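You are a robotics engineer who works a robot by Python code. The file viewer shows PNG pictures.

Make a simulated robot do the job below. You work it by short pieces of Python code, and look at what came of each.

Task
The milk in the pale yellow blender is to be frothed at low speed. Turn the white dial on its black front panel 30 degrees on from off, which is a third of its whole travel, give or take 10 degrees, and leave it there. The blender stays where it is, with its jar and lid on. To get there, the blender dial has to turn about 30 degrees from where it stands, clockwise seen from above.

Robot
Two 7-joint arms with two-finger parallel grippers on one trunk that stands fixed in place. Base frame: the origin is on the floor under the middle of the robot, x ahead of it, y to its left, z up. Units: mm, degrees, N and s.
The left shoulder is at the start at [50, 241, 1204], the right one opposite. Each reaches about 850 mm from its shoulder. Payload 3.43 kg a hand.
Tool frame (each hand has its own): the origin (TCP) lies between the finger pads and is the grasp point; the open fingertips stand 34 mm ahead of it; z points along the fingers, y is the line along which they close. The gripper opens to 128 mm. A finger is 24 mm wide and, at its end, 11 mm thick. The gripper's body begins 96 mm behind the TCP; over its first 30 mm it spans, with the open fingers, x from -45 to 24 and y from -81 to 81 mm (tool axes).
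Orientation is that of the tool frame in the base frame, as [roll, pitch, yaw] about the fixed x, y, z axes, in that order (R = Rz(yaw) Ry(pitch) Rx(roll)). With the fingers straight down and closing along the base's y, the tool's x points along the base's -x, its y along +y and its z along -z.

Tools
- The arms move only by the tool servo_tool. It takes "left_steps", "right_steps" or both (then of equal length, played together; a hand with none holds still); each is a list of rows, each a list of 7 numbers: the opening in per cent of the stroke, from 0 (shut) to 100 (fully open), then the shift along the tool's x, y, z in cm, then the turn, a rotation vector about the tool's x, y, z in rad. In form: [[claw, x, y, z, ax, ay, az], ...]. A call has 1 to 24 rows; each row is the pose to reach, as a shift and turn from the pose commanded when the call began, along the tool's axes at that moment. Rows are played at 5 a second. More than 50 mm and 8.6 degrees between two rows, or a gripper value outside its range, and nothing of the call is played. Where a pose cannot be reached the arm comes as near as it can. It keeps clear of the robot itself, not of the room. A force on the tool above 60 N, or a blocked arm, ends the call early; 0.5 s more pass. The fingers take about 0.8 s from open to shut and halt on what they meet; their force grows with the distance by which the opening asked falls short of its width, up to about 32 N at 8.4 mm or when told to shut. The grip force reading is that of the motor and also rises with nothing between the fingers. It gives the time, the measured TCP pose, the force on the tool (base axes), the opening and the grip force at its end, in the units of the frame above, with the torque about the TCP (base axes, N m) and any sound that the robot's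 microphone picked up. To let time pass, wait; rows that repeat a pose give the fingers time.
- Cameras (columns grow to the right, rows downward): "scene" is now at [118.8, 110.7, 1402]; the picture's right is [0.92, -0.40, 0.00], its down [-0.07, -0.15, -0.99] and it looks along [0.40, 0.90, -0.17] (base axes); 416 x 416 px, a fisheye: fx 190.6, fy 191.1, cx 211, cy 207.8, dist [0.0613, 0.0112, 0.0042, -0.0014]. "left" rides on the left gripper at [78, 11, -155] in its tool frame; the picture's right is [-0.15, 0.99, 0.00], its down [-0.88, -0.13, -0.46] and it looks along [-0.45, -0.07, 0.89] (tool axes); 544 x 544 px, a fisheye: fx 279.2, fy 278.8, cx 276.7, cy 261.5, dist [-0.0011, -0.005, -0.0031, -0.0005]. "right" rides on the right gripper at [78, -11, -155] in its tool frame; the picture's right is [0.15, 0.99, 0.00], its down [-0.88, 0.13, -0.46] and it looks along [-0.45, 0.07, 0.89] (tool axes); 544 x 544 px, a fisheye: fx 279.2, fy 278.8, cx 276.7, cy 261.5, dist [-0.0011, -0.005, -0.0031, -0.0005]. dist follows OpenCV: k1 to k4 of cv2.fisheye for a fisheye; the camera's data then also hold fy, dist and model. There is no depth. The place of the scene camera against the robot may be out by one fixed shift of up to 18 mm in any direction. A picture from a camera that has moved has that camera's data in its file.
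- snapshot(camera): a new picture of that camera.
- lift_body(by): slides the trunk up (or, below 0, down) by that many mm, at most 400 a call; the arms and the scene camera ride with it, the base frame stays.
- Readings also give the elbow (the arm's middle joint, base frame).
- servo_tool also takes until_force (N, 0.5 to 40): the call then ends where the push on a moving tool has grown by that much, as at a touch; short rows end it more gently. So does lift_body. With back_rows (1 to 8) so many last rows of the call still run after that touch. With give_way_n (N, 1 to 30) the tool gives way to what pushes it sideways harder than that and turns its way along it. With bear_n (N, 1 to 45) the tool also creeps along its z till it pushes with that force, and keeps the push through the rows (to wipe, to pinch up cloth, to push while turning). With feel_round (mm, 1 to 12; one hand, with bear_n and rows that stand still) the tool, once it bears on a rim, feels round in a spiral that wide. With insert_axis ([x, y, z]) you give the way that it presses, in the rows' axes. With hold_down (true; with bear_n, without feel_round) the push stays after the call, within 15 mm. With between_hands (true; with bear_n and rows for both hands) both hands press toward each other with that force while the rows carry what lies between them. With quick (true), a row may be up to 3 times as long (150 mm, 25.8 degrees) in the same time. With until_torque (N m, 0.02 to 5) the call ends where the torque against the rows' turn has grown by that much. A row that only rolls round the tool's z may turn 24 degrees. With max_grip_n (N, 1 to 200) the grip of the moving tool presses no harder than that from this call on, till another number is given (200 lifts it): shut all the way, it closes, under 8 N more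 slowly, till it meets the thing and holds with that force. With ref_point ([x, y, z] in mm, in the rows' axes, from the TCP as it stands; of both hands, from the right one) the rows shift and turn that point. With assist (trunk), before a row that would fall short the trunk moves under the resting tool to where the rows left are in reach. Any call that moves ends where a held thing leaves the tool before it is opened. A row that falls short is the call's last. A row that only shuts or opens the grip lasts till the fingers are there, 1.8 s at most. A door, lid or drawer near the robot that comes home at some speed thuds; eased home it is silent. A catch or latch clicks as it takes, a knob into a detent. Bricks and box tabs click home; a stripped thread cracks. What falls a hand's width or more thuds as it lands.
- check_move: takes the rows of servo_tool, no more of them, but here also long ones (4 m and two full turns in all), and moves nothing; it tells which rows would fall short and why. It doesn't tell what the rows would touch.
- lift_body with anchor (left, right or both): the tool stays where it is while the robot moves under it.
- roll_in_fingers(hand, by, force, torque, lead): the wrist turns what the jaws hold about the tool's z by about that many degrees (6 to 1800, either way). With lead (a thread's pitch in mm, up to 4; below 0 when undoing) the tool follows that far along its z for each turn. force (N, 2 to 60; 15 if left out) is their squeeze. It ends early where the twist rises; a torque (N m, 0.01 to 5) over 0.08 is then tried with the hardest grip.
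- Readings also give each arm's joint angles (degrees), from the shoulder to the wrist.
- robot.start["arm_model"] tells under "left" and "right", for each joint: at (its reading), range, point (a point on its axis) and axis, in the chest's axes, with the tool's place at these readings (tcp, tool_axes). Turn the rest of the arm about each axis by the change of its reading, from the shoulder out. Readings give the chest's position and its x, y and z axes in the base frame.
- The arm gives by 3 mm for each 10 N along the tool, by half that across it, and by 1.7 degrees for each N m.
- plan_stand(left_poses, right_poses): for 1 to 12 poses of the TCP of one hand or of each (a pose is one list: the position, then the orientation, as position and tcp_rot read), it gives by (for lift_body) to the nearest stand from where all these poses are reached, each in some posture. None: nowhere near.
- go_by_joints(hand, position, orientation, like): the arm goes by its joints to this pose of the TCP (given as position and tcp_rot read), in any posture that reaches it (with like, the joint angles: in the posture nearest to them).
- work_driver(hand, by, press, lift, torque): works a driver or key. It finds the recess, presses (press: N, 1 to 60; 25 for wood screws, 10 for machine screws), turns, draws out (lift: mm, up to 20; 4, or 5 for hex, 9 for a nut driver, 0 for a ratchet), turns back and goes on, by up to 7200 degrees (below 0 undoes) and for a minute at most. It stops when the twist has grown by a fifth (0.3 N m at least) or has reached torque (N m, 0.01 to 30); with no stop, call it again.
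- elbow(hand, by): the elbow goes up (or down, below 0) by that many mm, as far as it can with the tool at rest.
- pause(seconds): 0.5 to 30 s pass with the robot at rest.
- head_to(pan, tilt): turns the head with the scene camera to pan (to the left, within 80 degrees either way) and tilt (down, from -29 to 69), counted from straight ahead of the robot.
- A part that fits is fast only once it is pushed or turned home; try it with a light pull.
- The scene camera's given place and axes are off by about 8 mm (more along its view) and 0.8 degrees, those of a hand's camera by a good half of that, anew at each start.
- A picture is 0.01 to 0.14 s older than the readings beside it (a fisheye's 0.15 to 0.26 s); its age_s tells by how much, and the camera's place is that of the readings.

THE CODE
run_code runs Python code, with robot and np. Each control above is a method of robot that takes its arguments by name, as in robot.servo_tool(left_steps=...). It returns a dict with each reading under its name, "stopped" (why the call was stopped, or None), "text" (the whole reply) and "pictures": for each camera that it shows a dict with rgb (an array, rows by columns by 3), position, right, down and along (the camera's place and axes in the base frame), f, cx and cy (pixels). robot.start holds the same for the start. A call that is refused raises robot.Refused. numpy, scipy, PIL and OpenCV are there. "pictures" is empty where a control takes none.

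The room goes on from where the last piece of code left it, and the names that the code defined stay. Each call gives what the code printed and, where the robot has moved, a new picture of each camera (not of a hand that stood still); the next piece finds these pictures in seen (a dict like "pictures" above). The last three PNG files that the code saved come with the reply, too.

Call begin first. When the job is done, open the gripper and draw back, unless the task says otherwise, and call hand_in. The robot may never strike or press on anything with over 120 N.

Request:
begin()

```text
The code runs in /workdir/runs/start0.
time: 0.0
left_position: [170.0, 603.7, 1242.0]
left_tcp_rot: [180.0, 0.0, -180.0]
left_ft_force: [-0.4, 0.9, -0.3]
left_torque: [-0.02, 0.01, 0.0]
left_grip_width: 128.0
left_finger_force: 0.1
left_joint angles: [135.0, 11.4, 70.1, 87.2, 46.1, 98.2, 70.0]
left_elbow: [258.1, 319.8, 1423.0]
right_position: [370.6, 40.7, 1196.0]
right_tcp_rot: [180.0, 0.0, -179.9]
right_ft_force: [-1.3, -0.3, -0.3]
right_torque: [-0.03, 0.0, -0.03]
right_grip_width: 128.0
right_finger_force: 0.0
right_joint angles: [114.7, 3.8, -76.5, 83.0, -66.4, 106.7, -94.4]
right_elbow: [329.7, -242.5, 1339.2]
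trunk travel left (down, up): [-375.0, 26.0]
chest position: [0.4, -0.5, 1203.6]
chest axes: [[1.0, 0.0004, 0.0], [-0.0004, 1.0, 0.0], [0.0, 0.0, 1.0]]
head pan, tilt: [66.2, 9.7]
at 0 s; pictures: scene, right, left
```

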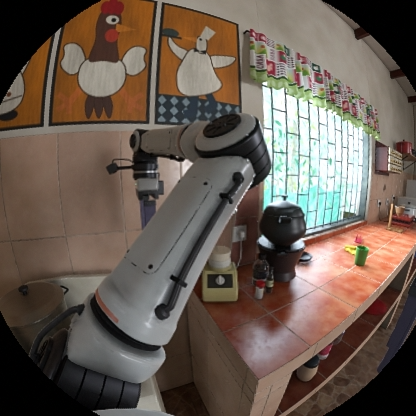

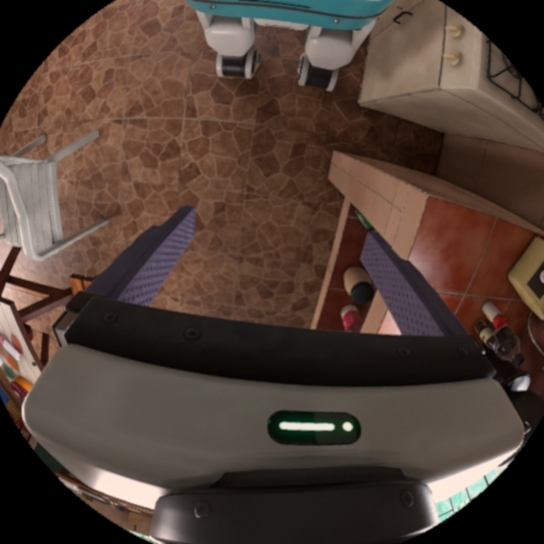

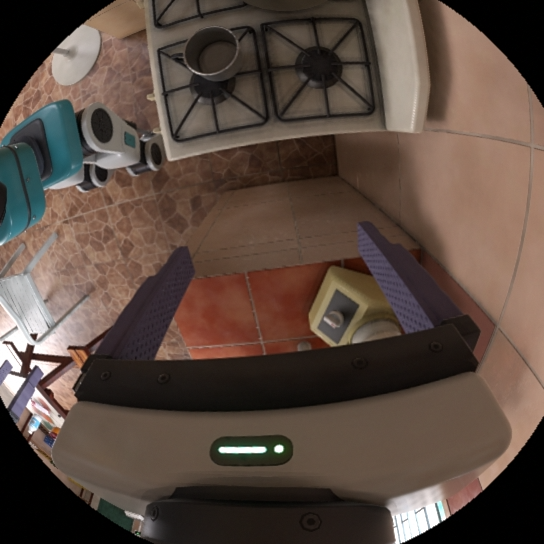

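```python
from PIL import Image
import cv2, json
s=robot.start
print(s.keys())
for k,p in s['pictures'].items():
    print(k,{a:b for a,b in p.items() if a!='rgb'})
print(s['arm_model'])
def crop(p,box,sc,name):
    im=Image.fromarray(p['rgb']).crop(box); im=im.resize((im.width*sc,im.height*sc),Image.BICUBIC); im.save(name)
crop(s['pictures']['scene'],(170,190,330,350),6,'a.png')
crop(s['pictures']['left'],(270,220,430,380),6,'b.png')
crop(s['pictures']['right'],(384,200,544,400),5,'c.png')
```

```text
dict_keys(['stopped', 'text', 'time', 'left_position', 'left_tcp_rot', 'left_ft_force', 'left_torque', 'left_grip_width', 'left_finger_force', 'left_joint angles', 'left_elbow', 'right_position', 'right_tcp_rot', 'right_ft_force', 'right_torque', 'right_grip_width', 'right_finger_force', 'right_joint angles', 'right_elbow', 'trunk travel left (down, up)', 'chest position', 'chest axes', 'head pan, tilt', 'pictures', 'arm_model'])
scene {'position': array([ 118.8,  110.7, 1402. ]), 'right': array([ 0.9152, -0.4031,  0.    ]), 'down': array([-0.0682, -0.1549, -0.9856]), 'along': array([ 0.3973,  0.902 , -0.1692]), 'f': 190.6, 'cx': 211.0, 'cy': 207.8, 'fy': 191.1, 'dist': array([ 0.0613,  0.0112,  0.0042, -0.0014]), 'model': 'fisheye', 'age_s': 0.221}
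right {'position': array([ 292.4,   29.2, 1351.5]), 'right': array([-0.1486,  0.9889,  0.0011]), 'down': array([0.8799, 0.1318, 0.4566]), 'along': array([ 0.4514,  0.0687, -0.8896]), 'f': 279.2, 'cx': 276.7, 'cy': 261.5, 'fy': 278.8, 'dist': array([-0.0011, -0.005 , -0.0031, -0.0005]), 'model': 'fisheye', 'age_s': 0.188}
left {'position': array([  91.2,  613.3, 1396.8]), 'right': array([ 1.470e-01,  9.891e-01, -1.000e-04]), 'down': array([ 0.8803, -0.1308,  0.456 ]), 'along': array([ 0.4511, -0.0671, -0.89  ]), 'f': 279.2, 'cx': 276.7, 'cy': 261.5, 'fy': 278.8, 'dist': array([-0.0011, -0.005 , -0.0031, -0.0005]), 'model': 'fisheye', 'age_s': 0.208}
{'left': {'at': [134.96, 11.37, 70.06, 87.25, 46.07, 98.22, 69.97], 'range': [[-66.0, 170.0], [-23.0, 147.0], [-147.0, 147.0], [2.0, 144.0], [-164.0, 164.0], [-115.0, 115.0], [-172.0, 172.0]], 'point': [[50.0, 176.7, 0.0], [50.0, 241.1, 0.0], [114.5, 259.5, 64.4], [257.6, 320.7, 217.0], [239.3, 413.0, 244.5], [170.3, 602.8, 273.7], [170.3, 602.8, 218.7]], 'axis': [[0.0, -1.0, 0.0], [-0.7067, 0.0, 0.7076], [-0.6937, -0.1972, -0.6928], [-0.6167, -0.3344, 0.7127], [0.3384, -0.93, -0.1435], [-0.9397, -0.3419, -0.0002], [0.0, -0.0006, 1.0]], 'slides': [False, False, False, False, False, False, False], 'tcp': [170.3, 602.9, 37.7], 'tool_axes': [[-1.0, 0.0006, 0.0], [0.0006, 1.0, 0.0006], [0.0, 0.0006, -1.0]]}, 'right': {'at': [114.66, 3.79, -76.54, 82.98, -66.36, 106.66, -94.37], 'range': [[-66.0, 170.0], [-23.0, 147.0], [-147.0, 147.0], [2.0, 144.0], [-164.0, 164.0], [-115.0, 115.0], [-172.0, 172.0]], 'point': [[50.0, -176.8, 0.0], [50.0, -241.2, 0.0], [134.3, -247.3, 38.7], [330.3, -242.2, 133.8], [355.4, -154.2, 169.1], [370.2, 40.6, 227.7], [370.2, 40.6, 172.7]], 'axis': [[0.0, -1.0, 0.0], [0.4172, 0.0, -0.9088], [0.9068, -0.0661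, 0.4163], [-0.4198, -0.2322, 0.8774], [0.0724, 0.9551, 0.2874], [-0.9971, 0.0756, 0.0], [0.0001, 0.0008, -1.0]], 'slides': [False, False, False, False, False, False, False], 'tcp': [370.2, 40.8, -8.3], 'tool_axes': [[-1.0, -0.0005, -0.0001], [-0.0005, 1.0, 0.0008], [0.0001, 0.0008, -1.0]]}}
at 0 s; pictures: a.png, b.png, c.png
```

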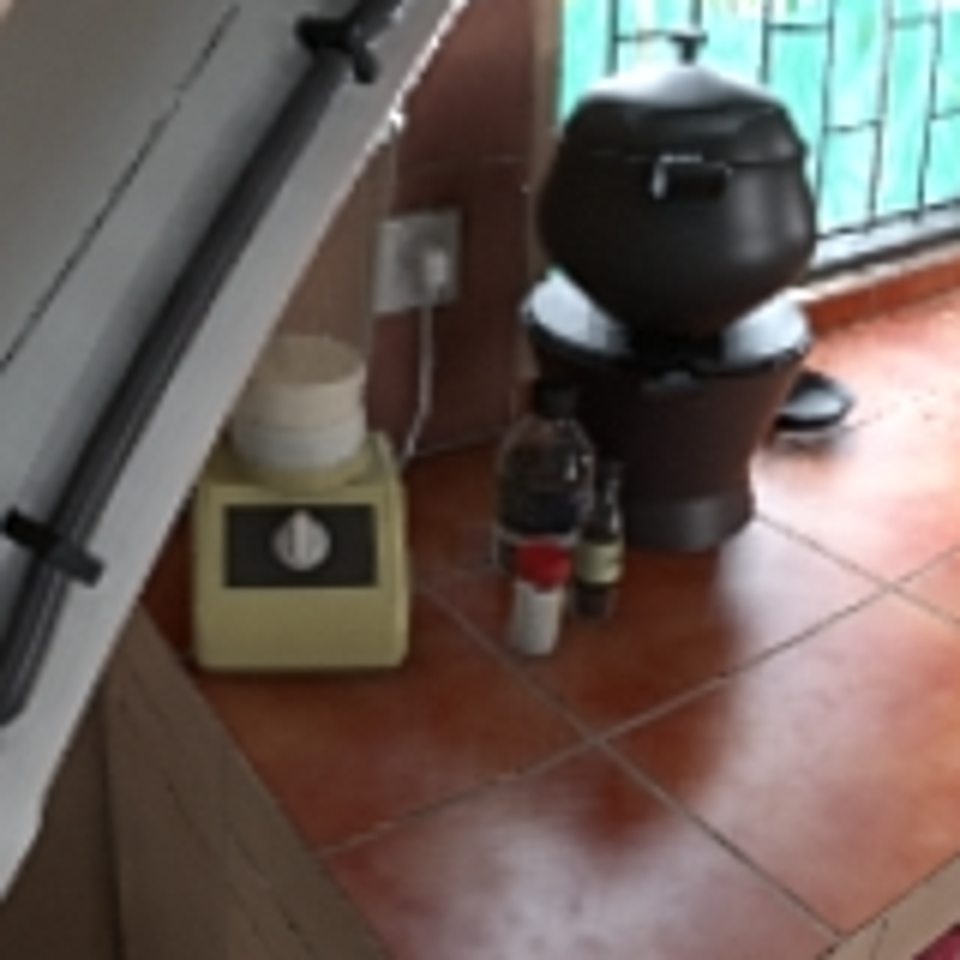

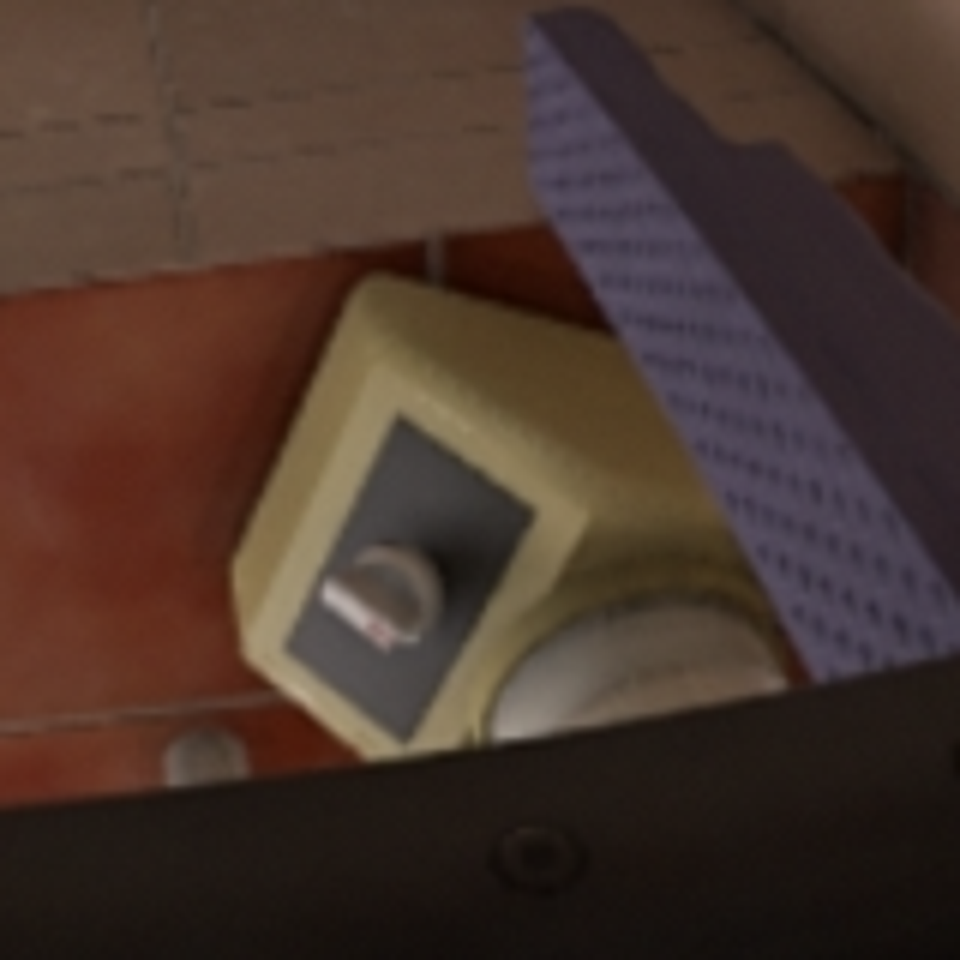

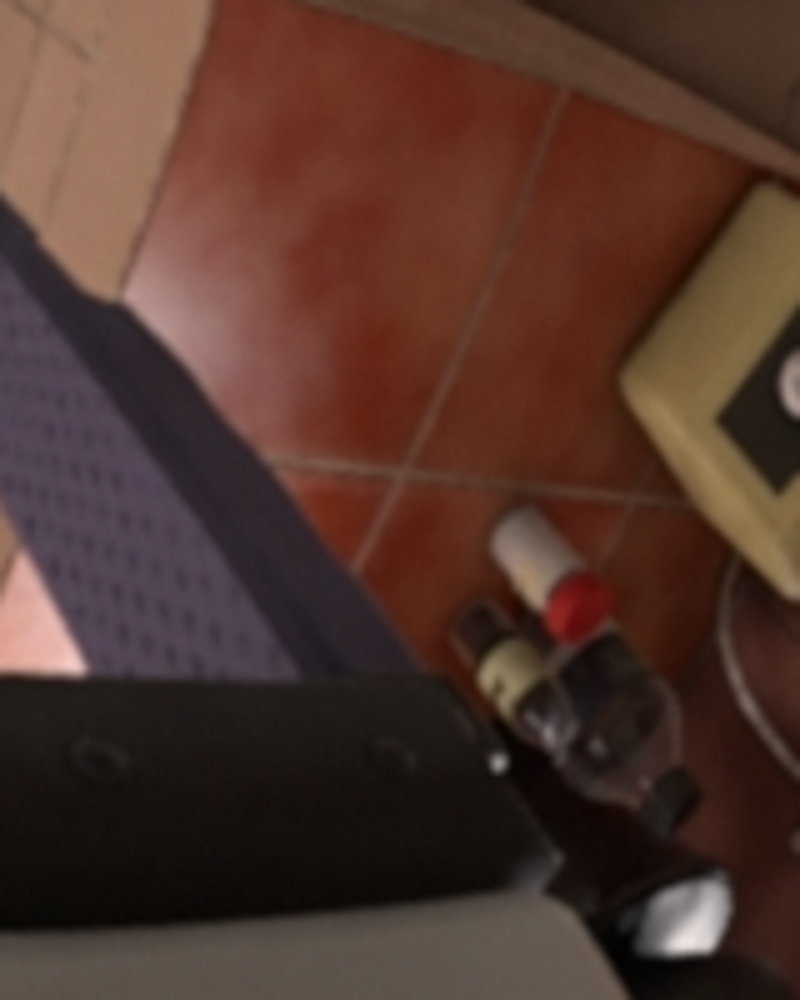

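```python
from scipy.spatial.transform import Rotation as Rot
np.set_printoptions(precision=3,suppress=True)
def ray(p,u,v):
    K=np.array([[p['f'],0,p['cx']],[0,p['fy'],p['cy']],[0,0,1.]])
    x=(u-p['cx'])/p['f']; y=(v-p['cy'])/p['fy']; td=np.hypot(x,y); k=p['dist']; t=td
    for i in range(20):
        f=t*(1+k[0]*t**2+k[1]*t**4+k[2]*t**6+k[3]*t**8)-td
        t-=f/(1+3*k[0]*t**2+5*k[1]*t**4+7*k[2]*t**6+9*k[3]*t**8)
    d=np.array([x/td*np.sin(t),y/td*np.sin(t),np.cos(t)])
    w=d[0]*p['right']+d[1]*p['down']+d[2]*p['along']
    return np.array(p['position'],float),w/np.linalg.norm(w)
def proj(p,X):
    d=np.array(X,float)-p['position']; c=np.array([d@p['right'],d@p['down'],d@p['along']])
    r=np.hypot(c[0],c[1]); t=np.arctan2(r,c[2]); k=p['dist']
    td=t*(1+k[0]*t**2+k[1]*t**4+k[2]*t**6+k[3]*t**8)
    return np.array([p['cx']+p['f']*td*c[0]/r,p['cy']+p['fy']*td*c[1]/r])
def tri(rs):
    A=np.zeros((3,3));b=np.zeros(3)
    for o,d in rs:
        M=np.eye(3)-np.outer(d,d);A+=M;b+=M@o
    X=np.linalg.solve(A,b)
    return X,[round(float(np.linalg.norm(np.cross(X-o,d))),1) for o,d in rs]
def un(box,sc,u,v): return (box[0]+(u+.5)/sc-.5, box[1]+(v+.5)/sc-.5)
P=s['pictures']
S=lambda u,v: ray(P['scene'],*un((170,190),6,u,v))
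L=lambda u,v: ray(P['left'],*un((270,220),6,u,v))
Rr=lambda u,v: ray(P['right'],*un((384,200),5,u,v))
pts={'TL':[S(226,505),L(536,514)],'TR':[S(372,505),L(408,745),Rr(780,492)],'BL':[S(226,587),L(399,415)],'BR':[S(377,587),L(284,650),Rr(718,419)],'dial':[S(301,543),L(365,612)],
'baseL':[S(200,668),L(375,275),Rr(768,182)],'baseR':[S(403,665),L(232,575),Rr(622,375)],'redcap':[S(543,560),Rr(580,608)],'bottlecap':[S(555,390),Rr(675,800)], 'tile':[S(597,741),Rr(405,472)]}
T={}
for k,v in pts.items():
    T[k],e=tri(v); print(k,T[k],e)
n=np.cross(T['BR']-T['TL'],T['TR']-T['BL']);print(n/np.linalg.norm(n))
```

```text
TL [ 367.418  706.279 1040.771] [2.3, 2.3]
TR [ 466.266  675.065 1019.859] [14.6, 4.8, 13.7]
BL [ 354.858  675.688 1001.331] [2.9, 2.9]
BR [451.437 640.57  983.084] [13.0, 4.7, 11.9]
dial [ 397.75   658.732 1032.945] [3.8, 3.8]
baseL [348.663 684.332 923.291] [12.7, 6.3, 10.8]
baseR [464.708 627.479 924.441] [12.7, 4.3, 12.2]
redcap [597.253 671.534 940.271] [11.1, 11.1]
bottlecap [ 671.432  764.655 1022.248] [13.2, 13.2]
tile [564.316 555.313 871.631] [9.7, 9.7]
[-0.115 -0.735  0.669]
at 0 s; pictures: none, as the robot has not moved
```

```python
def Rm(rpy): return Rot.from_euler('xyz',rpy,degrees=True).as_matrix()
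def rpy(R): return Rot.from_matrix(R).as_euler('xyz',degrees=True)
def unit(v): v=np.array(v,float); return v/np.linalg.norm(v)
cur={'p':np.array(s['left_position'],float),'R':Rm(s['left_tcp_rot'])}
def mkrows(p,R,claw,step=35,ang=7,n=None):
    d=cur['R'].T@(np.array(p)-cur['p']); rv=Rot.from_matrix(cur['R'].T@R).as_rotvec()
    if n is None: n=max(1,int(np.ceil(max(np.linalg.norm(d)/step,np.degrees(np.linalg.norm(rv))/ang))))
    return [[float(claw)]+list(map(float,d*i/n/10))+list(map(float,rv*i/n)) for i in range(1,n+1)]
def show(r):
    print('stopped:',r['stopped'],'t',r['time'])
    for k in ['left_position','left_tcp_rot','left_ft_force','left_torque','left_grip_width','left_finger_force','left_joint angles','left_elbow']: print(' ',k,r.get(k))
def upd(r):
    cur['p']=np.array(r['left_position'],float);cur['R']=Rm(r['left_tcp_rot'])
def frame(z,y):
    z=unit(z);y=np.array(y,float);y=unit(y-z*(y@z));return np.c_[np.cross(y,z),y,z]
D=np.array([398,659,1033.])
n0=unit([-0.25,-0.66,0.7])
for name,y in (('A',[.93,-.35,0]),('B',[-.93,.35,0])):
    R=frame(-n0,y)
    for dist in (140,0):
        p=D+n0*dist
        print(name,dist,p,rpy(R))
        print(robot.check_move(left_steps=mkrows(p,R,100,n=10))['text'])
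```

```text
A 140 [ 362.79   566.045 1131.588] [179.913 -45.235  69.376]
every row is in reach
A 0 [ 398.  659. 1033.] [179.913 -45.235  69.376]
every row is in reach
B 140 [ 362.79   566.045 1131.588] [-179.913   45.235 -110.624]
every row is in reach
B 0 [ 398.  659. 1033.] [-179.913   45.235 -110.624]
every row is in reach
at 0 s; pictures: scene
```

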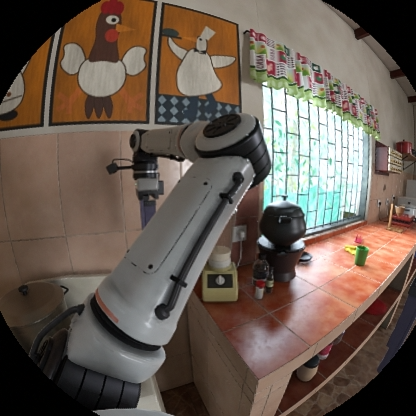

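```python
def move(p,R,claw,step=35,ang=7,n=None,hold=1,**kw):
    rows=mkrows(p,R,claw,step,ang,n); rows+= [rows[-1]]*hold
    r=robot.servo_tool(left_steps=rows,**kw)
    if r['stopped']: upd(r)
    else: cur['p']=np.array(p,float);cur['R']=R
    show(r); return r
RA=frame(-n0,[.93,-.35,0])
r=move(D+n0*140,RA,100,ang=6)
print(r['text'])
```

```text
stopped: None t 5.1
  left_position [362.2, 565.5, 1131.0]
  left_tcp_rot [179.9, -45.2, 69.2]
  left_ft_force [0.1, -0.6, 0.0]
  left_torque [0.0, 0.0, -0.01]
  left_grip_width 128.0
  left_finger_force 0.1
  left_joint angles [153.3, -13.1, 131.5, 124.9, 29.0, 6.6, 8.7]
  left_elbow [201.6, 185.3, 1468.5]
time: 5.1
left_position: [362.2, 565.5, 1131.0]
left_tcp_rot: [179.9, -45.2, 69.2]
left_ft_force: [0.1, -0.6, 0.0]
left_torque: [0.0, 0.0, -0.01]
left_grip_width: 128.0
left_finger_force: 0.1
left_joint angles: [153.3, -13.1, 131.5, 124.9, 29.0, 6.6, 8.7]
left_elbow: [201.6, 185.3, 1468.5]
right_position: [370.5, 40.8, 1196.0]
right_tcp_rot: [180.0, 0.0, -179.9]
right_ft_force: [-0.5, -0.9, 0.1]
right_torque: [-0.01, 0.02, 0.01]
right_grip_width: 128.0
right_finger_force: 0.0
right_joint angles: [114.7, 3.8, -76.5, 82.9, -66.3, 106.7, -94.4]
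right_elbow: [330.3, -243.1, 1338.9]
left joints allow a turn about the tool's z of: [280.0, -70.0]
trunk travel left (down, up): [-375.0, 26.0]
chest position: [0.3, -0.4, 1203.2]
chest axes: [[1.0, 0.0, 0.0001], [0.0, 1.0, -0.0001], [-0.0001, 0.0001, 1.0]]
head pan, tilt: [66.2, 9.7]
at 5 s; pictures: scene, left
```

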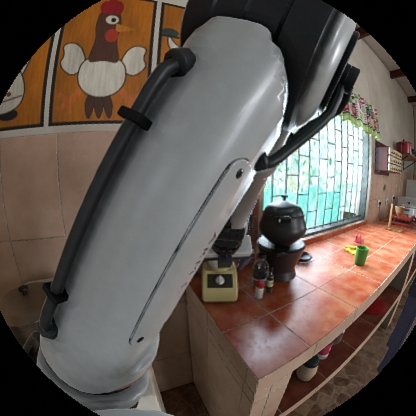

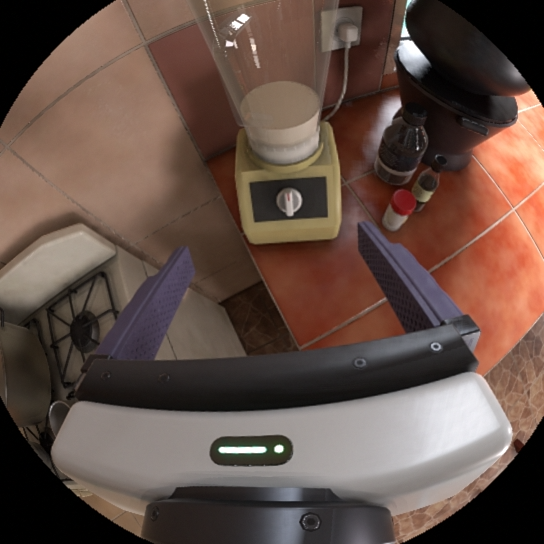

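```python
V=[P['left'],seen['left']]
crop(V[1],(230,130,350,250),8,'a.png')
crop(V[1],(150,0,400,250),4,'b.png')
crop(P['scene'],(180,170,270,310),7,'c.png')
print({a:b for a,b in V[1].items() if a!='rgb'})
```

```text
{'position': array([ 352.6,  509.8, 1294.5]), 'right': array([ 0.887, -0.45 , -0.104]), 'down': array([-0.459, -0.835, -0.302]), 'along': array([ 0.049,  0.316, -0.948]), 'f': 279.2, 'cx': 276.7, 'cy': 261.5, 'fy': 278.8, 'dist': array([-0.001, -0.005, -0.003, -0.001]), 'model': 'fisheye', 'age_s': 0.218}
at 5 s; pictures: a.png, b.png, c.png
```

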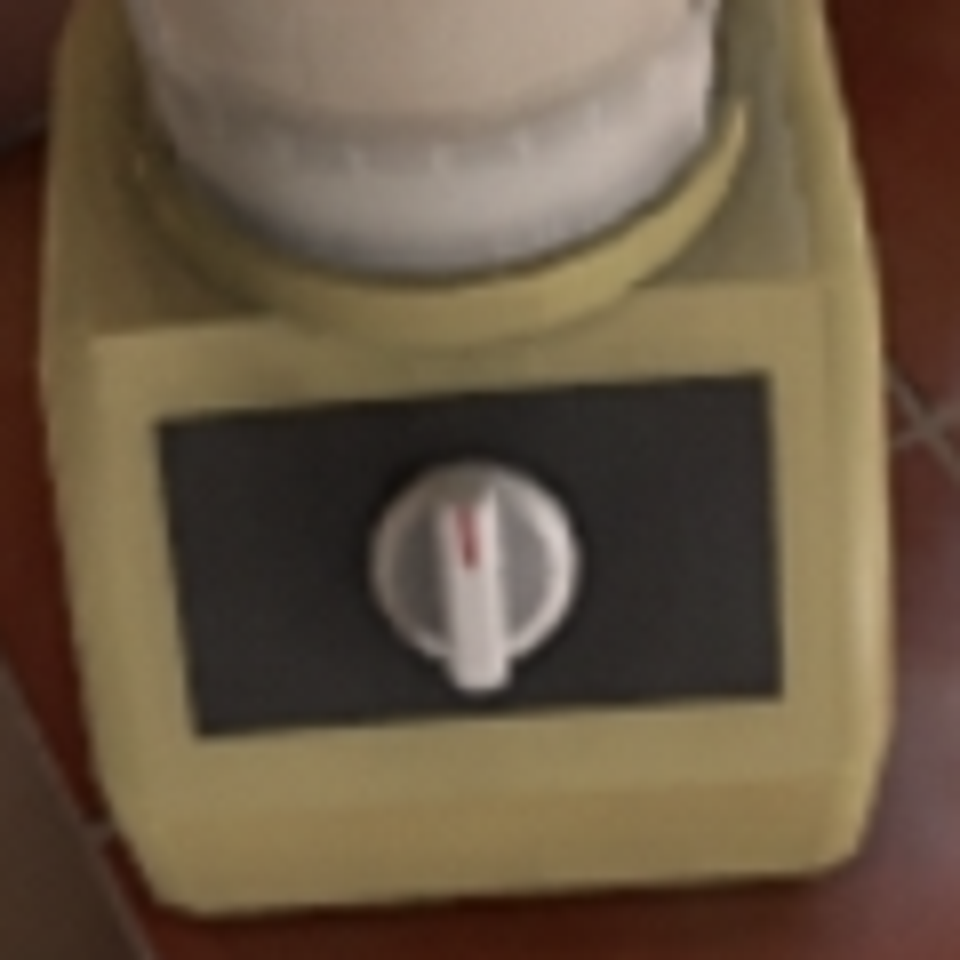

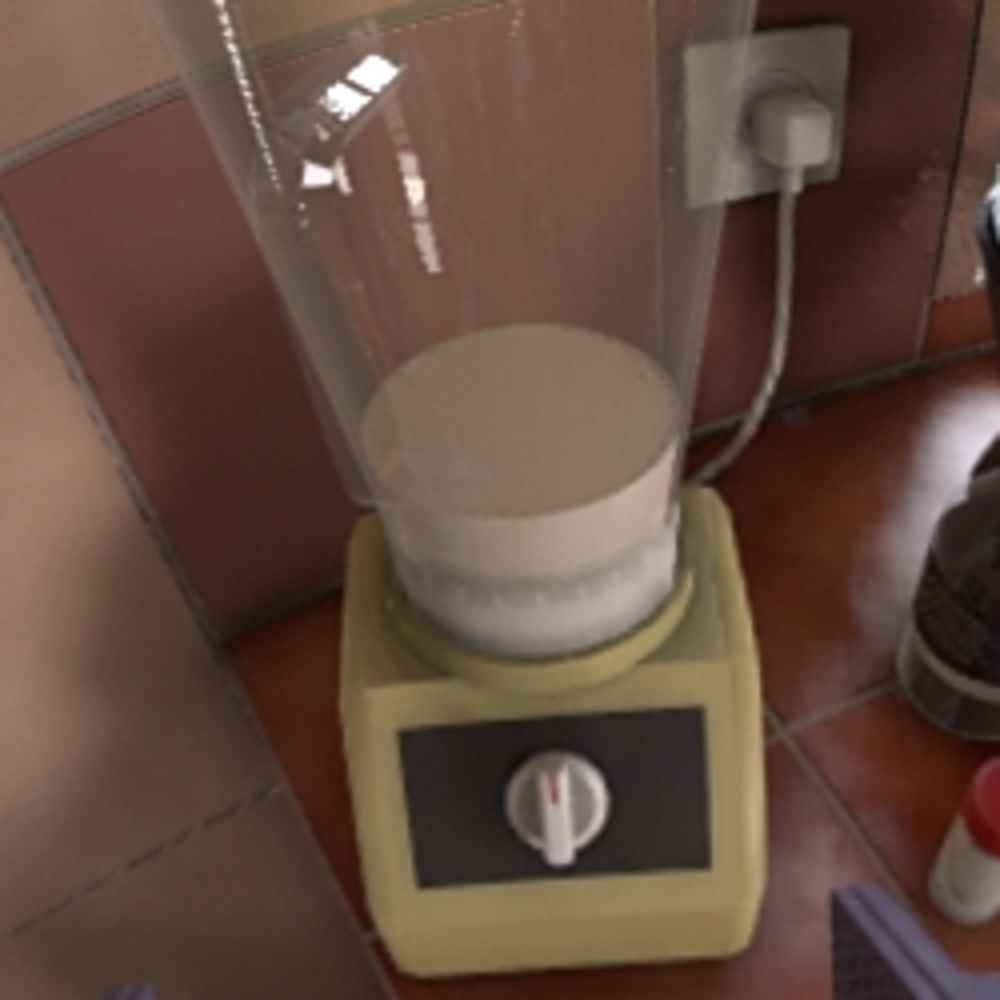

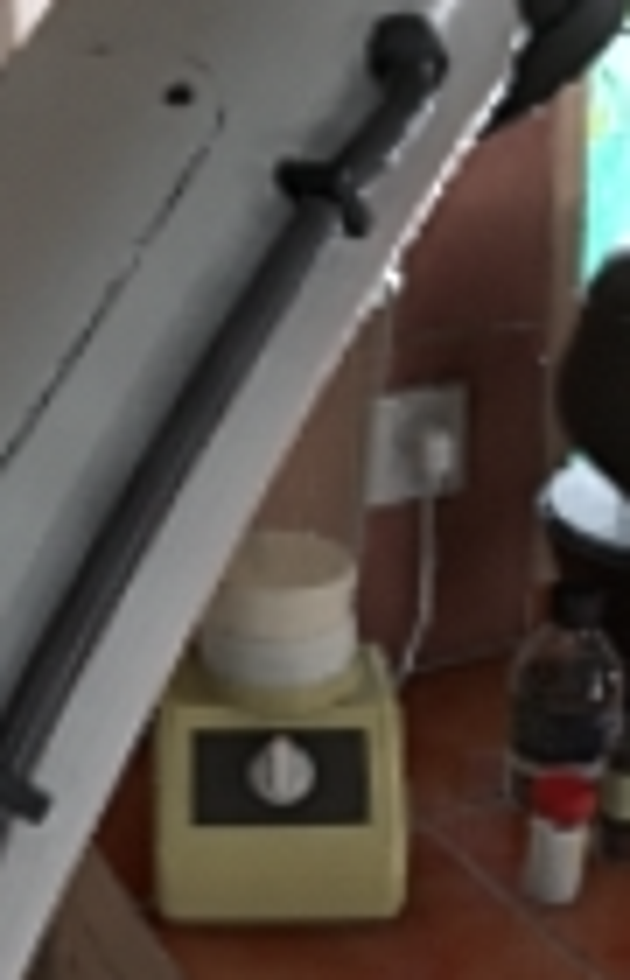

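```python
L1=lambda u,v: ray(V[1],*un((230,130),8,u,v))
obs={'TL':[L1(156,424),L(536,514)],'TR':[L1(769,374),L(408,745)],'BL':[L1(198,738),L(399,415)],'BR':[L1(783,698),L(284,650)],'red':[L1(468,537),L(376,634)]}
for k,v in obs.items():
    T[k],e=tri(v); print(k,T[k],e)
n=unit(np.cross(T['BR']-T['TL'],T['TR']-T['BL']));print(n, np.linalg.norm(T['TL']-T['TR']),np.linalg.norm(T['BL']-T['BR']),np.linalg.norm(T['TL']-T['BL']),np.linalg.norm(T['TR']-T['BR']))
print(unit(T['TR']-T['TL']),unit(T['BR']-T['BL']))
# side view: to the right and lower, yawed 25 deg
Rz=lambda a: Rot.from_euler('z',a,degrees=True).as_matrix()
R2=Rz(28)@RA
r=move(D-R2[:,2]*120+np.array([0,0,-25]),R2,100,ang=6)
```

```text
TL [ 384.299  709.727 1019.355] [3.2, 3.2]
TR [ 467.392  670.231 1021.044] [3.3, 3.3]
BL [368.913 676.845 982.805] [2.6, 2.6]
BR [450.861 635.99  987.322] [2.7, 2.7]
red [ 412.379  660.899 1029.828] [2.2, 2.2]
[-0.323 -0.607  0.726] 92.01728950060982 91.67913922780609 51.51563858826342 50.82214679012458
[ 0.903 -0.429  0.018] [ 0.894 -0.446  0.049]
stopped: None t 7.5
  left_position [409.3, 572.6, 1092.0]
  left_tcp_rot [179.6, -45.4, 97.7]
  left_ft_force [0.6, 0.3, -0.1]
  left_torque [0.0, -0.02, 0.0]
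  left_grip_width 128.0
  left_finger_force 0.0
  left_joint angles [129.9, -15.3, 129.4, 101.2, 2.9, 32.1, 71.2]
  left_elbow [288.3, 173.1, 1389.5]
at 8 s; pictures: scene, left
```

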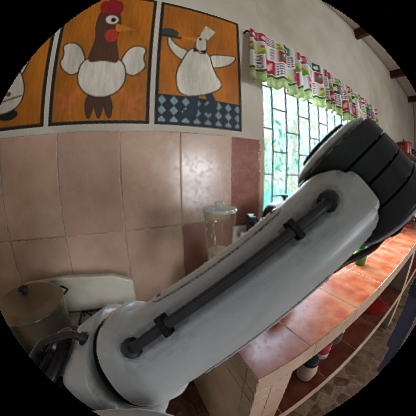

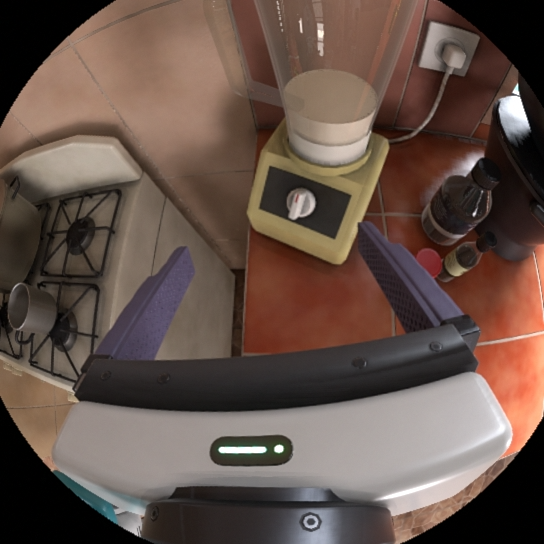

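```python
V.append(seen['left']); SC2=seen['scene']
crop(V[2],(245,140,365,260),8,'a.png')
crop(SC2,(180,180,270,270),8,'c.png')
```

```text
at 8 s; pictures: a.png, c.png
```

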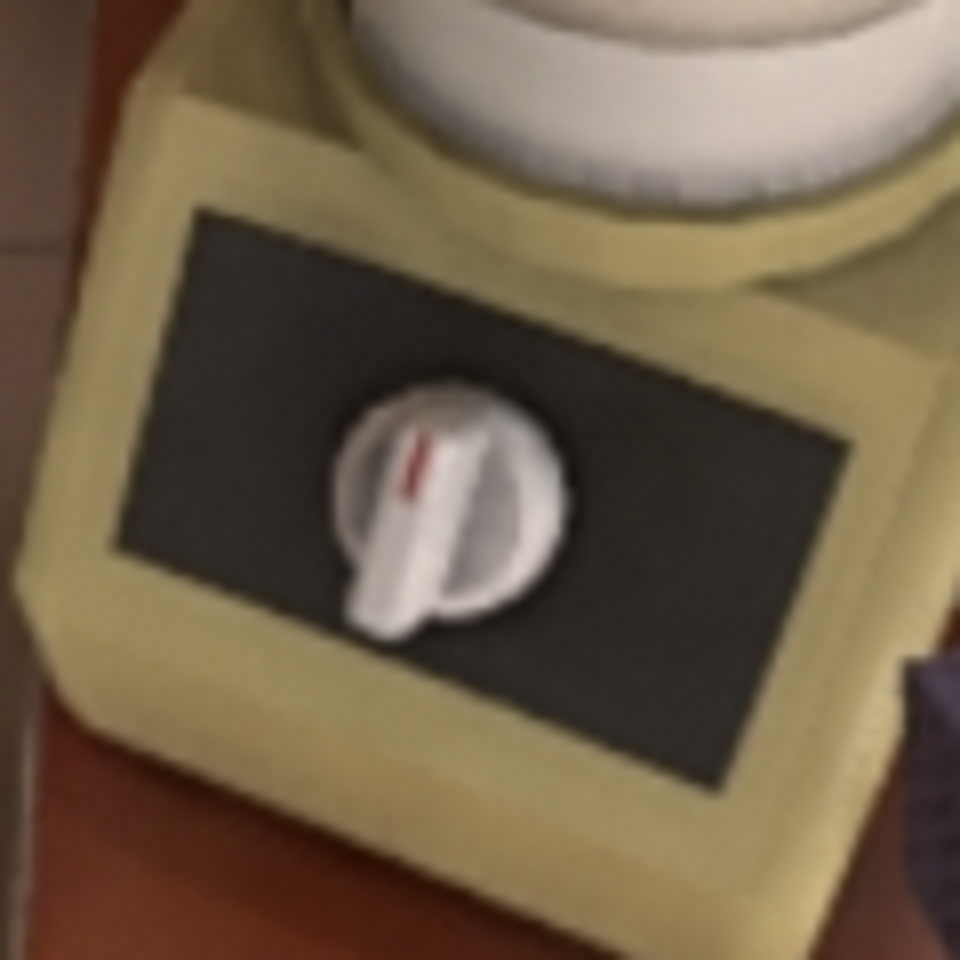

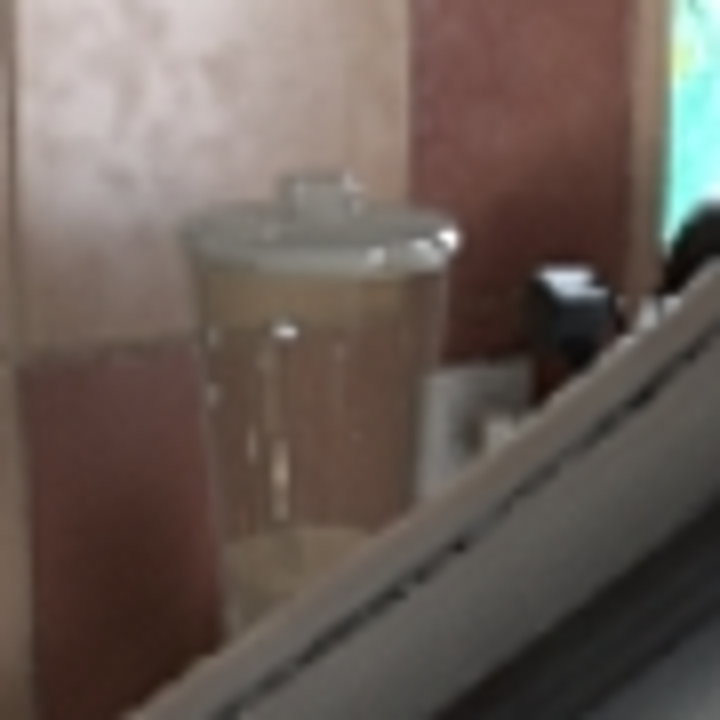

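```python
L2=lambda u,v: ray(V[2],*un((245,140),8,u,v))
o2={'TL':L2(196,207),'TR':L2(855,443),'BL':L2(113,546),'BR':L2(720,797),'red':L2(417,466)}
for k in obs:
    T[k],e=tri([obs[k][0],o2[k]]); print(k,T[k],e, tri(obs[k]+[o2[k]]))
n=unit(np.cross(T['BR']-T['TL'],T['TR']-T['BL']));print(n, np.linalg.norm(T['TL']-T['TR']),np.linalg.norm(T['BL']-T['BR']),np.linalg.norm(T['TL']-T['BL']),np.linalg.norm(T['TR']-T['BR']))
print(unit(T['TR']-T['TL']),unit(T['BR']-T['BL']))
C=(T['TL']+T['TR']+T['BL']+T['BR'])/4
ex=unit(T['TR']-T['TL']+T['BR']-T['BL']); ey=np.cross(n,ex)
F=np.c_[ex,ey,n]
print(C,np.degrees(np.arccos(n[2])))
for k,v in {'red':[L1(468,537),L2(417,466)],'redtop':[L1(466,508),L2(425,433)],'redbot':[L1(471,568),L2(409,498)],'barbot':[L1(482,688),L2(372,630)]}.items():
    X,e=tri(v); print(k,X,F.T@(X-C),e)
def onplane(rr,h=0):
    o,d=rr; t=((C+n*h-o)@n)/(d@n); return F.T@(o+t*d-C)
for pt in [(369,563),(581,560),(472,459)]: print(onplane(L1(*pt)),onplane(L1(*pt),4))
for pt in [(332,490),(570,505),(455,381)]: print(onplane(L2(*pt)),onplane(L2(*pt),4))
crop(V[2],(180,0,430,200),4,'a.png')
crop(V[1],(170,0,370,170),5,'b.png')
```

```text
TL [385.384 724.353 994.046] [0.0, 0.0] (array([ 386.862,  710.875, 1014.724]), [3.8, 3.8, 2.5])
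TR [480.04  687.751 984.58 ] [0.1, 0.1] (array([ 472.243,  671.33 , 1015.036]), [4.3, 3.8, 2.8])
BL [368.978 688.725 954.836] [0.2, 0.2] (array([371.413, 677.684, 977.762]), [3.6, 3.1, 2.4])
BR [461.637 648.737 947.555] [0.7, 0.7] (array([455.731, 636.57 , 980.523]), [4.2, 3.2, 2.9])
red [417.783 675.454 999.269] [0.4, 0.4] (array([ 416.326,  662.018, 1024.128]), [3.9, 2.6, 2.7])
[-0.201 -0.652  0.731] 101.92759375618469 101.18163377329904 55.46162986235184 56.84749749354038
[ 0.929 -0.359 -0.093] [ 0.916 -0.395 -0.072]
[424.01  687.391 970.254] 43.05722557234227
red [417.783 675.454 999.269] [-3.634  9.765 30.241] [0.4, 0.4]
redtop [ 418.999  677.831 1003.663] [-3.771 14.707 31.657] [0.3, 0.3]
redbot [416.531 672.808 995.002] [-3.439  4.721 29.102] [0.3, 0.3]
barbot [410.856 660.304 980.452] [ -2.758 -15.229  27.771] [0.4, 0.4]
[-18.562   0.798  -0.   ] [-18.639   1.656   4.   ]
[16.962 -1.374 -0.   ] [16.498 -0.493  4.   ]
[-0.268 17.185  0.   ] [-0.544 17.863  4.   ]
[-19.292  -6.709  -0.   ] [-18.534  -5.559   4.   ]
[15.046  4.189  0.   ] [15.372  5.203  4.   ]
[-6.873 15.62   0.   ] [-6.271 16.49   4.   ]
at 8 s; pictures: a.png, b.png
```

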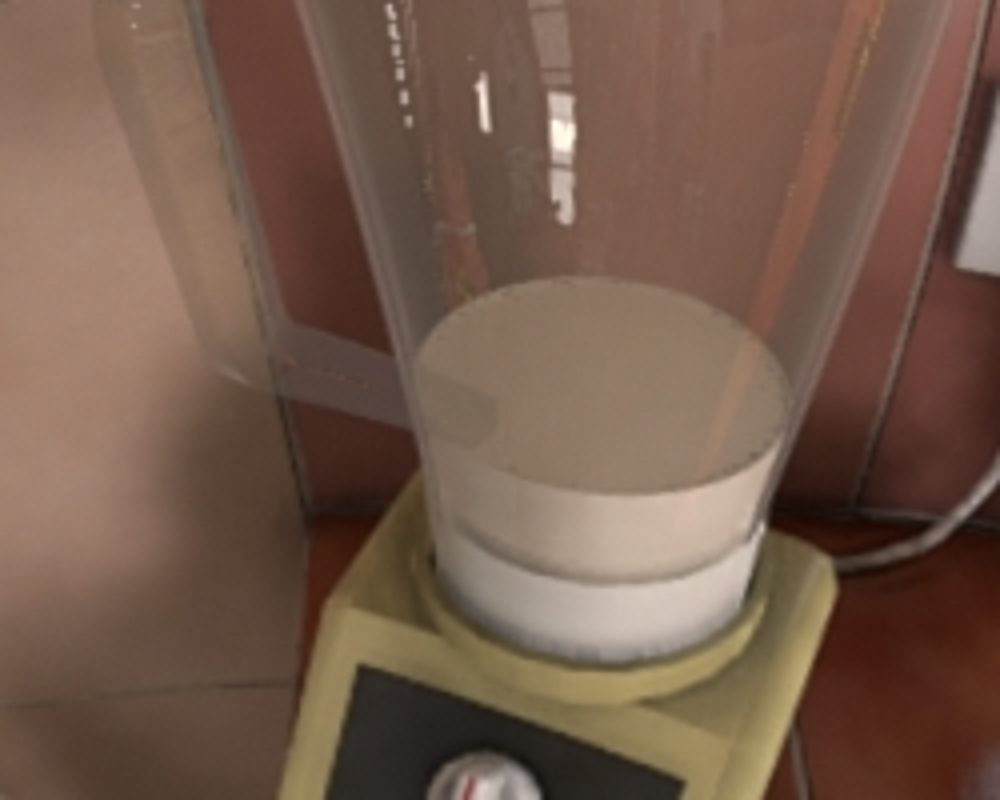

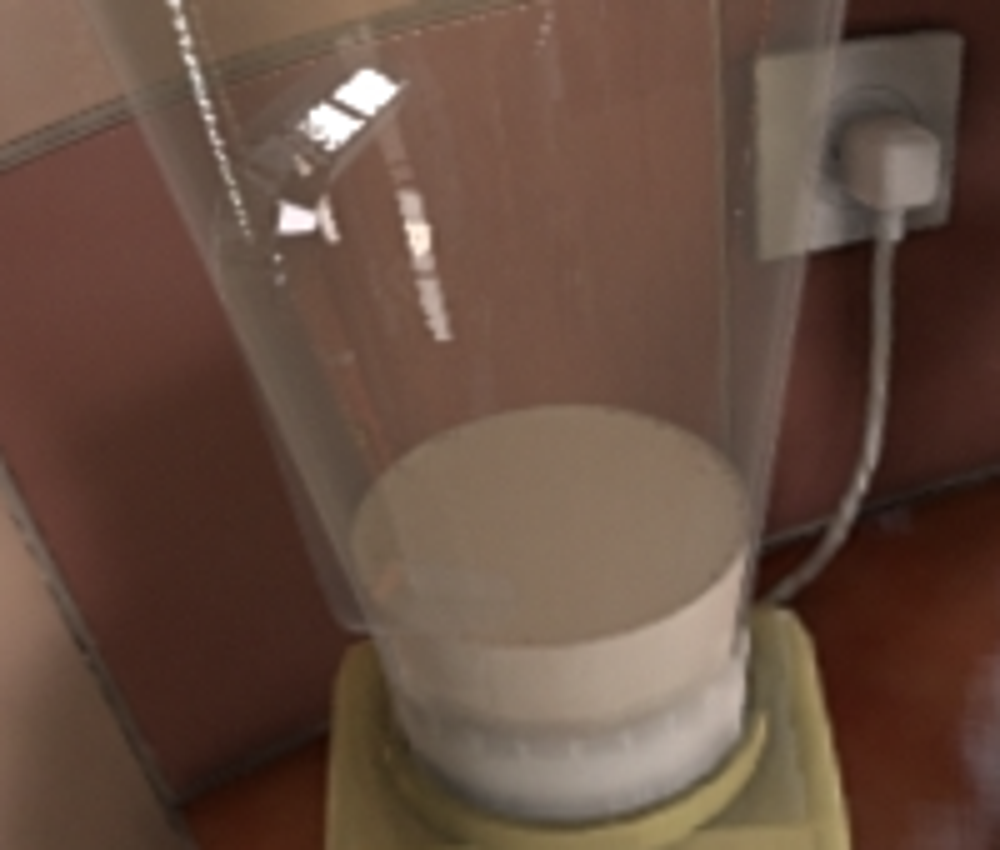

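```python
a=lambda u,v: ray(V[2],*un((180,0),4,u,v)); b=lambda u,v: ray(V[1],*un((170,0),5,u,v))
print('handle low',tri([a(225,372),b(338,622)]))
print('handle root',tri([a(492,420),b(510,600)]))
print('milk centre',tri([a(600,384),b(552,525)]))
sn=robot.snapshot(camera='left')['pictures']['left']
print(sn['position'],V[2]['position'],sn['along'],V[2]['along'])
g=lambda p: cv2.cvtColor(p['rgb'],cv2.COLOR_RGB2GRAY).astype(np.float32)
print(cv2.phaseCorrelate(g(sn)[100:300,200:350],g(V[2])[100:300,200:350]))
print(robot.start['text'])
```

```text
handle low (array([ 383.731,  673.354, 1144.353]), [0.4, 0.4])
handle root (array([ 426.862,  714.065, 1094.626]), [0.4, 0.4])
milk centre (array([ 454.703,  753.587, 1074.207]), [0.2, 0.2])
[ 425.7  519.9 1257.2] [ 425.7  519.9 1257.2] [-0.101  0.307 -0.947] [-0.101  0.307 -0.947]
((-0.020845669979379977, 0.006642310991637146), 0.9721163935343424)
time: 0.0
left_position: [170.0, 603.7, 1242.0]
left_tcp_rot: [180.0, 0.0, -180.0]
left_ft_force: [-0.4, 0.9, -0.3]
left_torque: [-0.02, 0.01, 0.0]
left_grip_width: 128.0
left_finger_force: 0.1
left_joint angles: [135.0, 11.4, 70.1, 87.2, 46.1, 98.2, 70.0]
left_elbow: [258.1, 319.8, 1423.0]
right_position: [370.6, 40.7, 1196.0]
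right_tcp_rot: [180.0, 0.0, -179.9]
right_ft_force: [-1.3, -0.3, -0.3]
right_torque: [-0.03, 0.0, -0.03]
right_grip_width: 128.0
right_finger_force: 0.0
right_joint angles: [114.7, 3.8, -76.5, 83.0, -66.4, 106.7, -94.4]
right_elbow: [329.7, -242.5, 1339.2]
trunk travel left (down, up): [-375.0, 26.0]
chest position: [0.4, -0.5, 1203.6]
chest axes: [[1.0, 0.0004, 0.0], [-0.0004, 1.0, 0.0], [0.0, 0.0, 1.0]]
head pan, tilt: [66.2, 9.7]
at 8 s; pictures: none, as the robot has not moved
```

```python
TP=[(np.array(s['left_position']),Rm(s['left_tcp_rot'])),(np.array([362.2,565.5,1131.0]),Rm([179.9,-45.2,69.2])),(np.array(r['left_position']),Rm(r['left_tcp_rot']))]
D=np.array([414,665,1010.])
def fr(az,el,roll=0):
    z=np.array([np.cos(np.radians(el))*np.cos(np.radians(az)),np.cos(np.radians(el))*np.sin(np.radians(az)),-np.sin(np.radians(el))])
    y=np.array([np.sin(np.radians(az)),-np.cos(np.radians(az)),0])
    return frame(z,y)@Rz(roll)
def view(p,R,claw=100,**kw):
    r=move(p,R,claw,hold=2,**kw)
    pic=robot.snapshot(camera='left')['pictures']['left']
    V.append(pic); TP.append((np.array(r['left_position']),Rm(r['left_tcp_rot'])))
    return r
R=fr(66,25); r=view(D-R[:,2]*90,R,ang=6)
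R=fr(66,30,60); r=view(D-R[:,2]*100,R,ang=6)
Image.fromarray(np.hstack([V[3]['rgb'],V[4]['rgb']])).save('a.png')
crop(P['scene'],(95,135,185,235),8,'b.png')
```

```text
stopped: None t 10.9
  left_position [390.4, 587.1, 1061.8]
  left_tcp_rot [178.5, -59.1, 76.6]
  left_ft_force [0.4, 0.1, -0.4]
  left_torque [0.01, 0.03, -0.01]
  left_grip_width 128.0
  left_finger_force 0.0
  left_joint angles [140.2, -2.3, 146.4, 123.4, -120.9, 28.2, 173.4]
  left_elbow [260.1, 241.2, 1433.8]
stopped: None t 13.5
  left_position [389.5, 582.4, 1074.1]
  left_tcp_rot [-130.3, -24.1, 3.8]
  left_ft_force [1.2, -0.1, 0.2]
  left_torque [0.02, 0.0, 0.0]
  left_grip_width 128.0
  left_finger_force 0.0
  left_joint angles [135.6, -13.5, 134.9, 122.5, -138.5, 7.8, 135.1]
  left_elbow [276.7, 180.8, 1413.2]
at 14 s; pictures: scene, left, a.png, b.png
```

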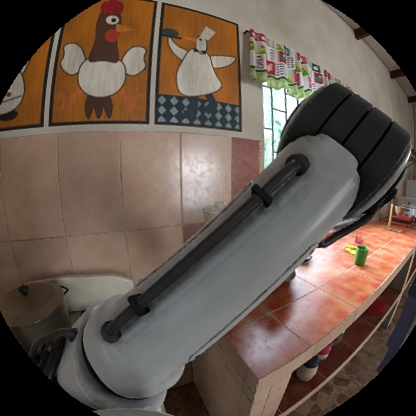

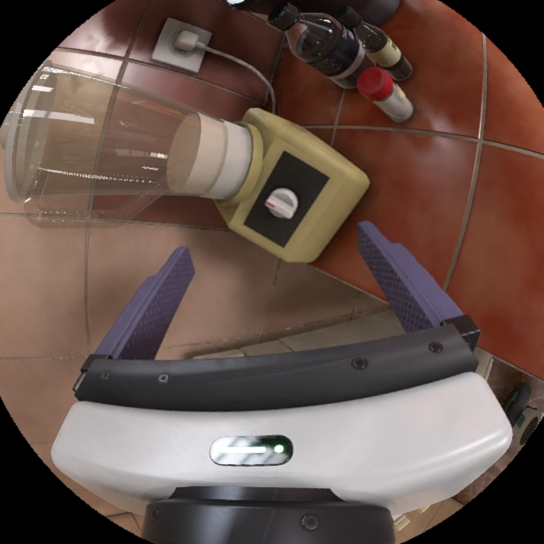

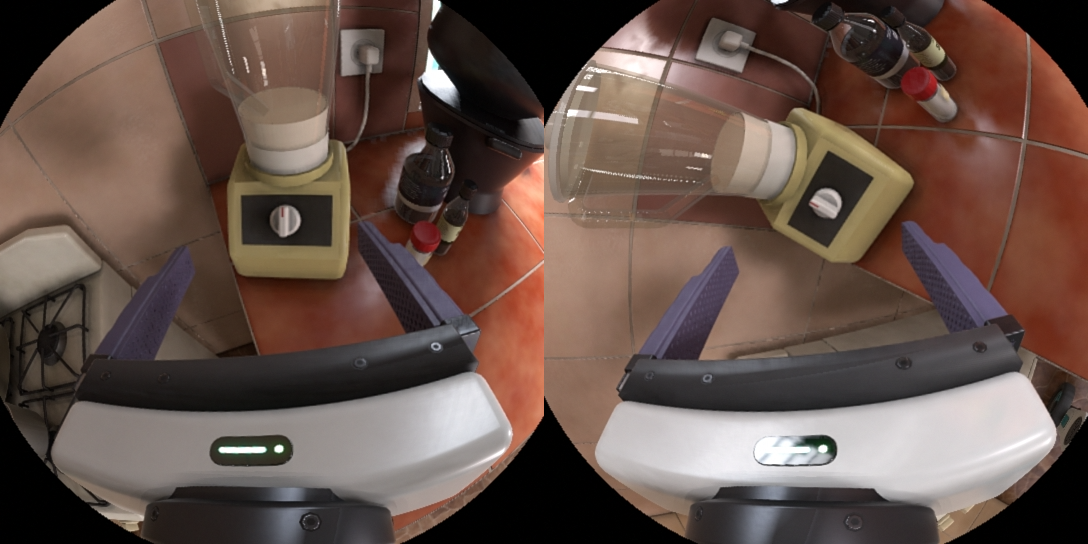

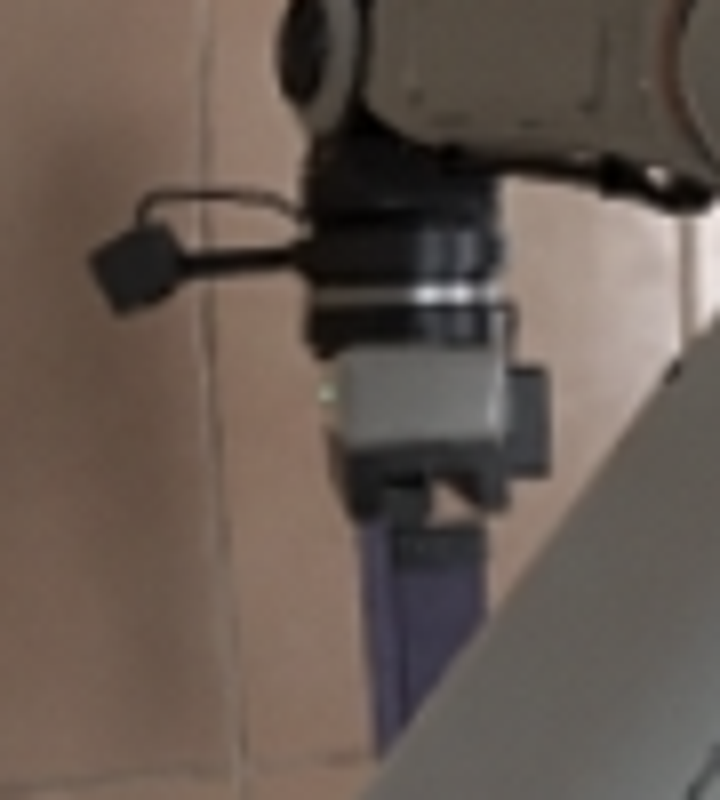

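```python
upd(r)
from scipy.ndimage import map_coordinates
from scipy.optimize import least_squares
names=['TL','TR','BR','BL']
def corners(p,init):
    img=p['rgb'].astype(float); G=img[...,0]*.5+img[...,1]*.5
    c=np.array(init,float)
    for it in range(3):
        planes=[]
        cen=c.mean(0)
        for i in range(4):
            a,b=c[i],c[(i+1)%4]; t=unit(b-a); nn=np.array([t[1],-t[0]]); 
            if nn@(a-cen)<0: nn=-nn
            ds=[]
            for f in np.linspace(.1,.9,25):
                q=a+(b-a)*f; ss=np.linspace(-3.5,3.5,71)
                pr=map_coordinates(G,[q[1]+ss*nn[1],q[0]+ss*nn[0]],order=1)
                lo,hi=pr[:10].mean(),pr[-10:].mean()
                if hi-lo<15: continue
                k=np.argmax(pr>(lo+hi)/2)
                ds.append(ray(p,*(q+ss[k]*nn))[1])
            ds=np.array(ds)
            for j in range(2):
                N=np.linalg.svd(ds)[2][-1]; e=np.abs(ds@N); ds=ds[e<max(2.5*np.median(e),.0008)]
            planes.append(np.linalg.svd(ds)[2][-1])
        for i in range(4):
            d=unit(np.cross(planes[i-1],planes[i])); d*=np.sign(d@p['along'])
            c[i]=proj(p,p['position']+d*100)
    return c
init=[[un((270,220),6,*q) for q in [(536,514),(408,745),(284,650),(399,415)]],
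[un((230,130),8,*q) for q in [(156,424),(769,374),(783,698),(198,738)]],
[un((245,140),8,*q) for q in [(196,207),(855,443),(720,797),(113,546)]],
[(241,195),(332,195),(331,246),(242,244)],
[(284,150),(329,178),(283,248),(244,223)]]
CN=[corners(p,i) for p,i in zip(V,init)]
for c,i in zip(CN,init): print(c.round(1).tolist(),np.abs(c-i).max())
crop(V[3],(225,160,345,280),8,'a.png')
crop(V[4],(225,140,345,260),8,'b.png')
crop(V[4],(0,40,260,260),4,'c.png')
```

```text
[[359.3, 304.7], [337.5, 344.3], [316.2, 328.0], [335.7, 287.8]] 0.9593856774357619
[[248.5, 181.8], [325.8, 176.0], [327.6, 216.9], [253.7, 222.0]] 0.7910015762113005
[[269.1, 164.9], [351.3, 194.7], [334.5, 239.2], [258.2, 208.2]] 0.5828540798758581
[[240.6, 194.6], [332.1, 194.7], [331.1, 246.0], [241.5, 244.4]] 0.5271889555790494
[[283.6, 149.7], [329.6, 177.3], [283.2, 247.8], [242.4, 223.7]] 1.606827741988127
at 14 s; pictures: a.png, b.png, c.png
```

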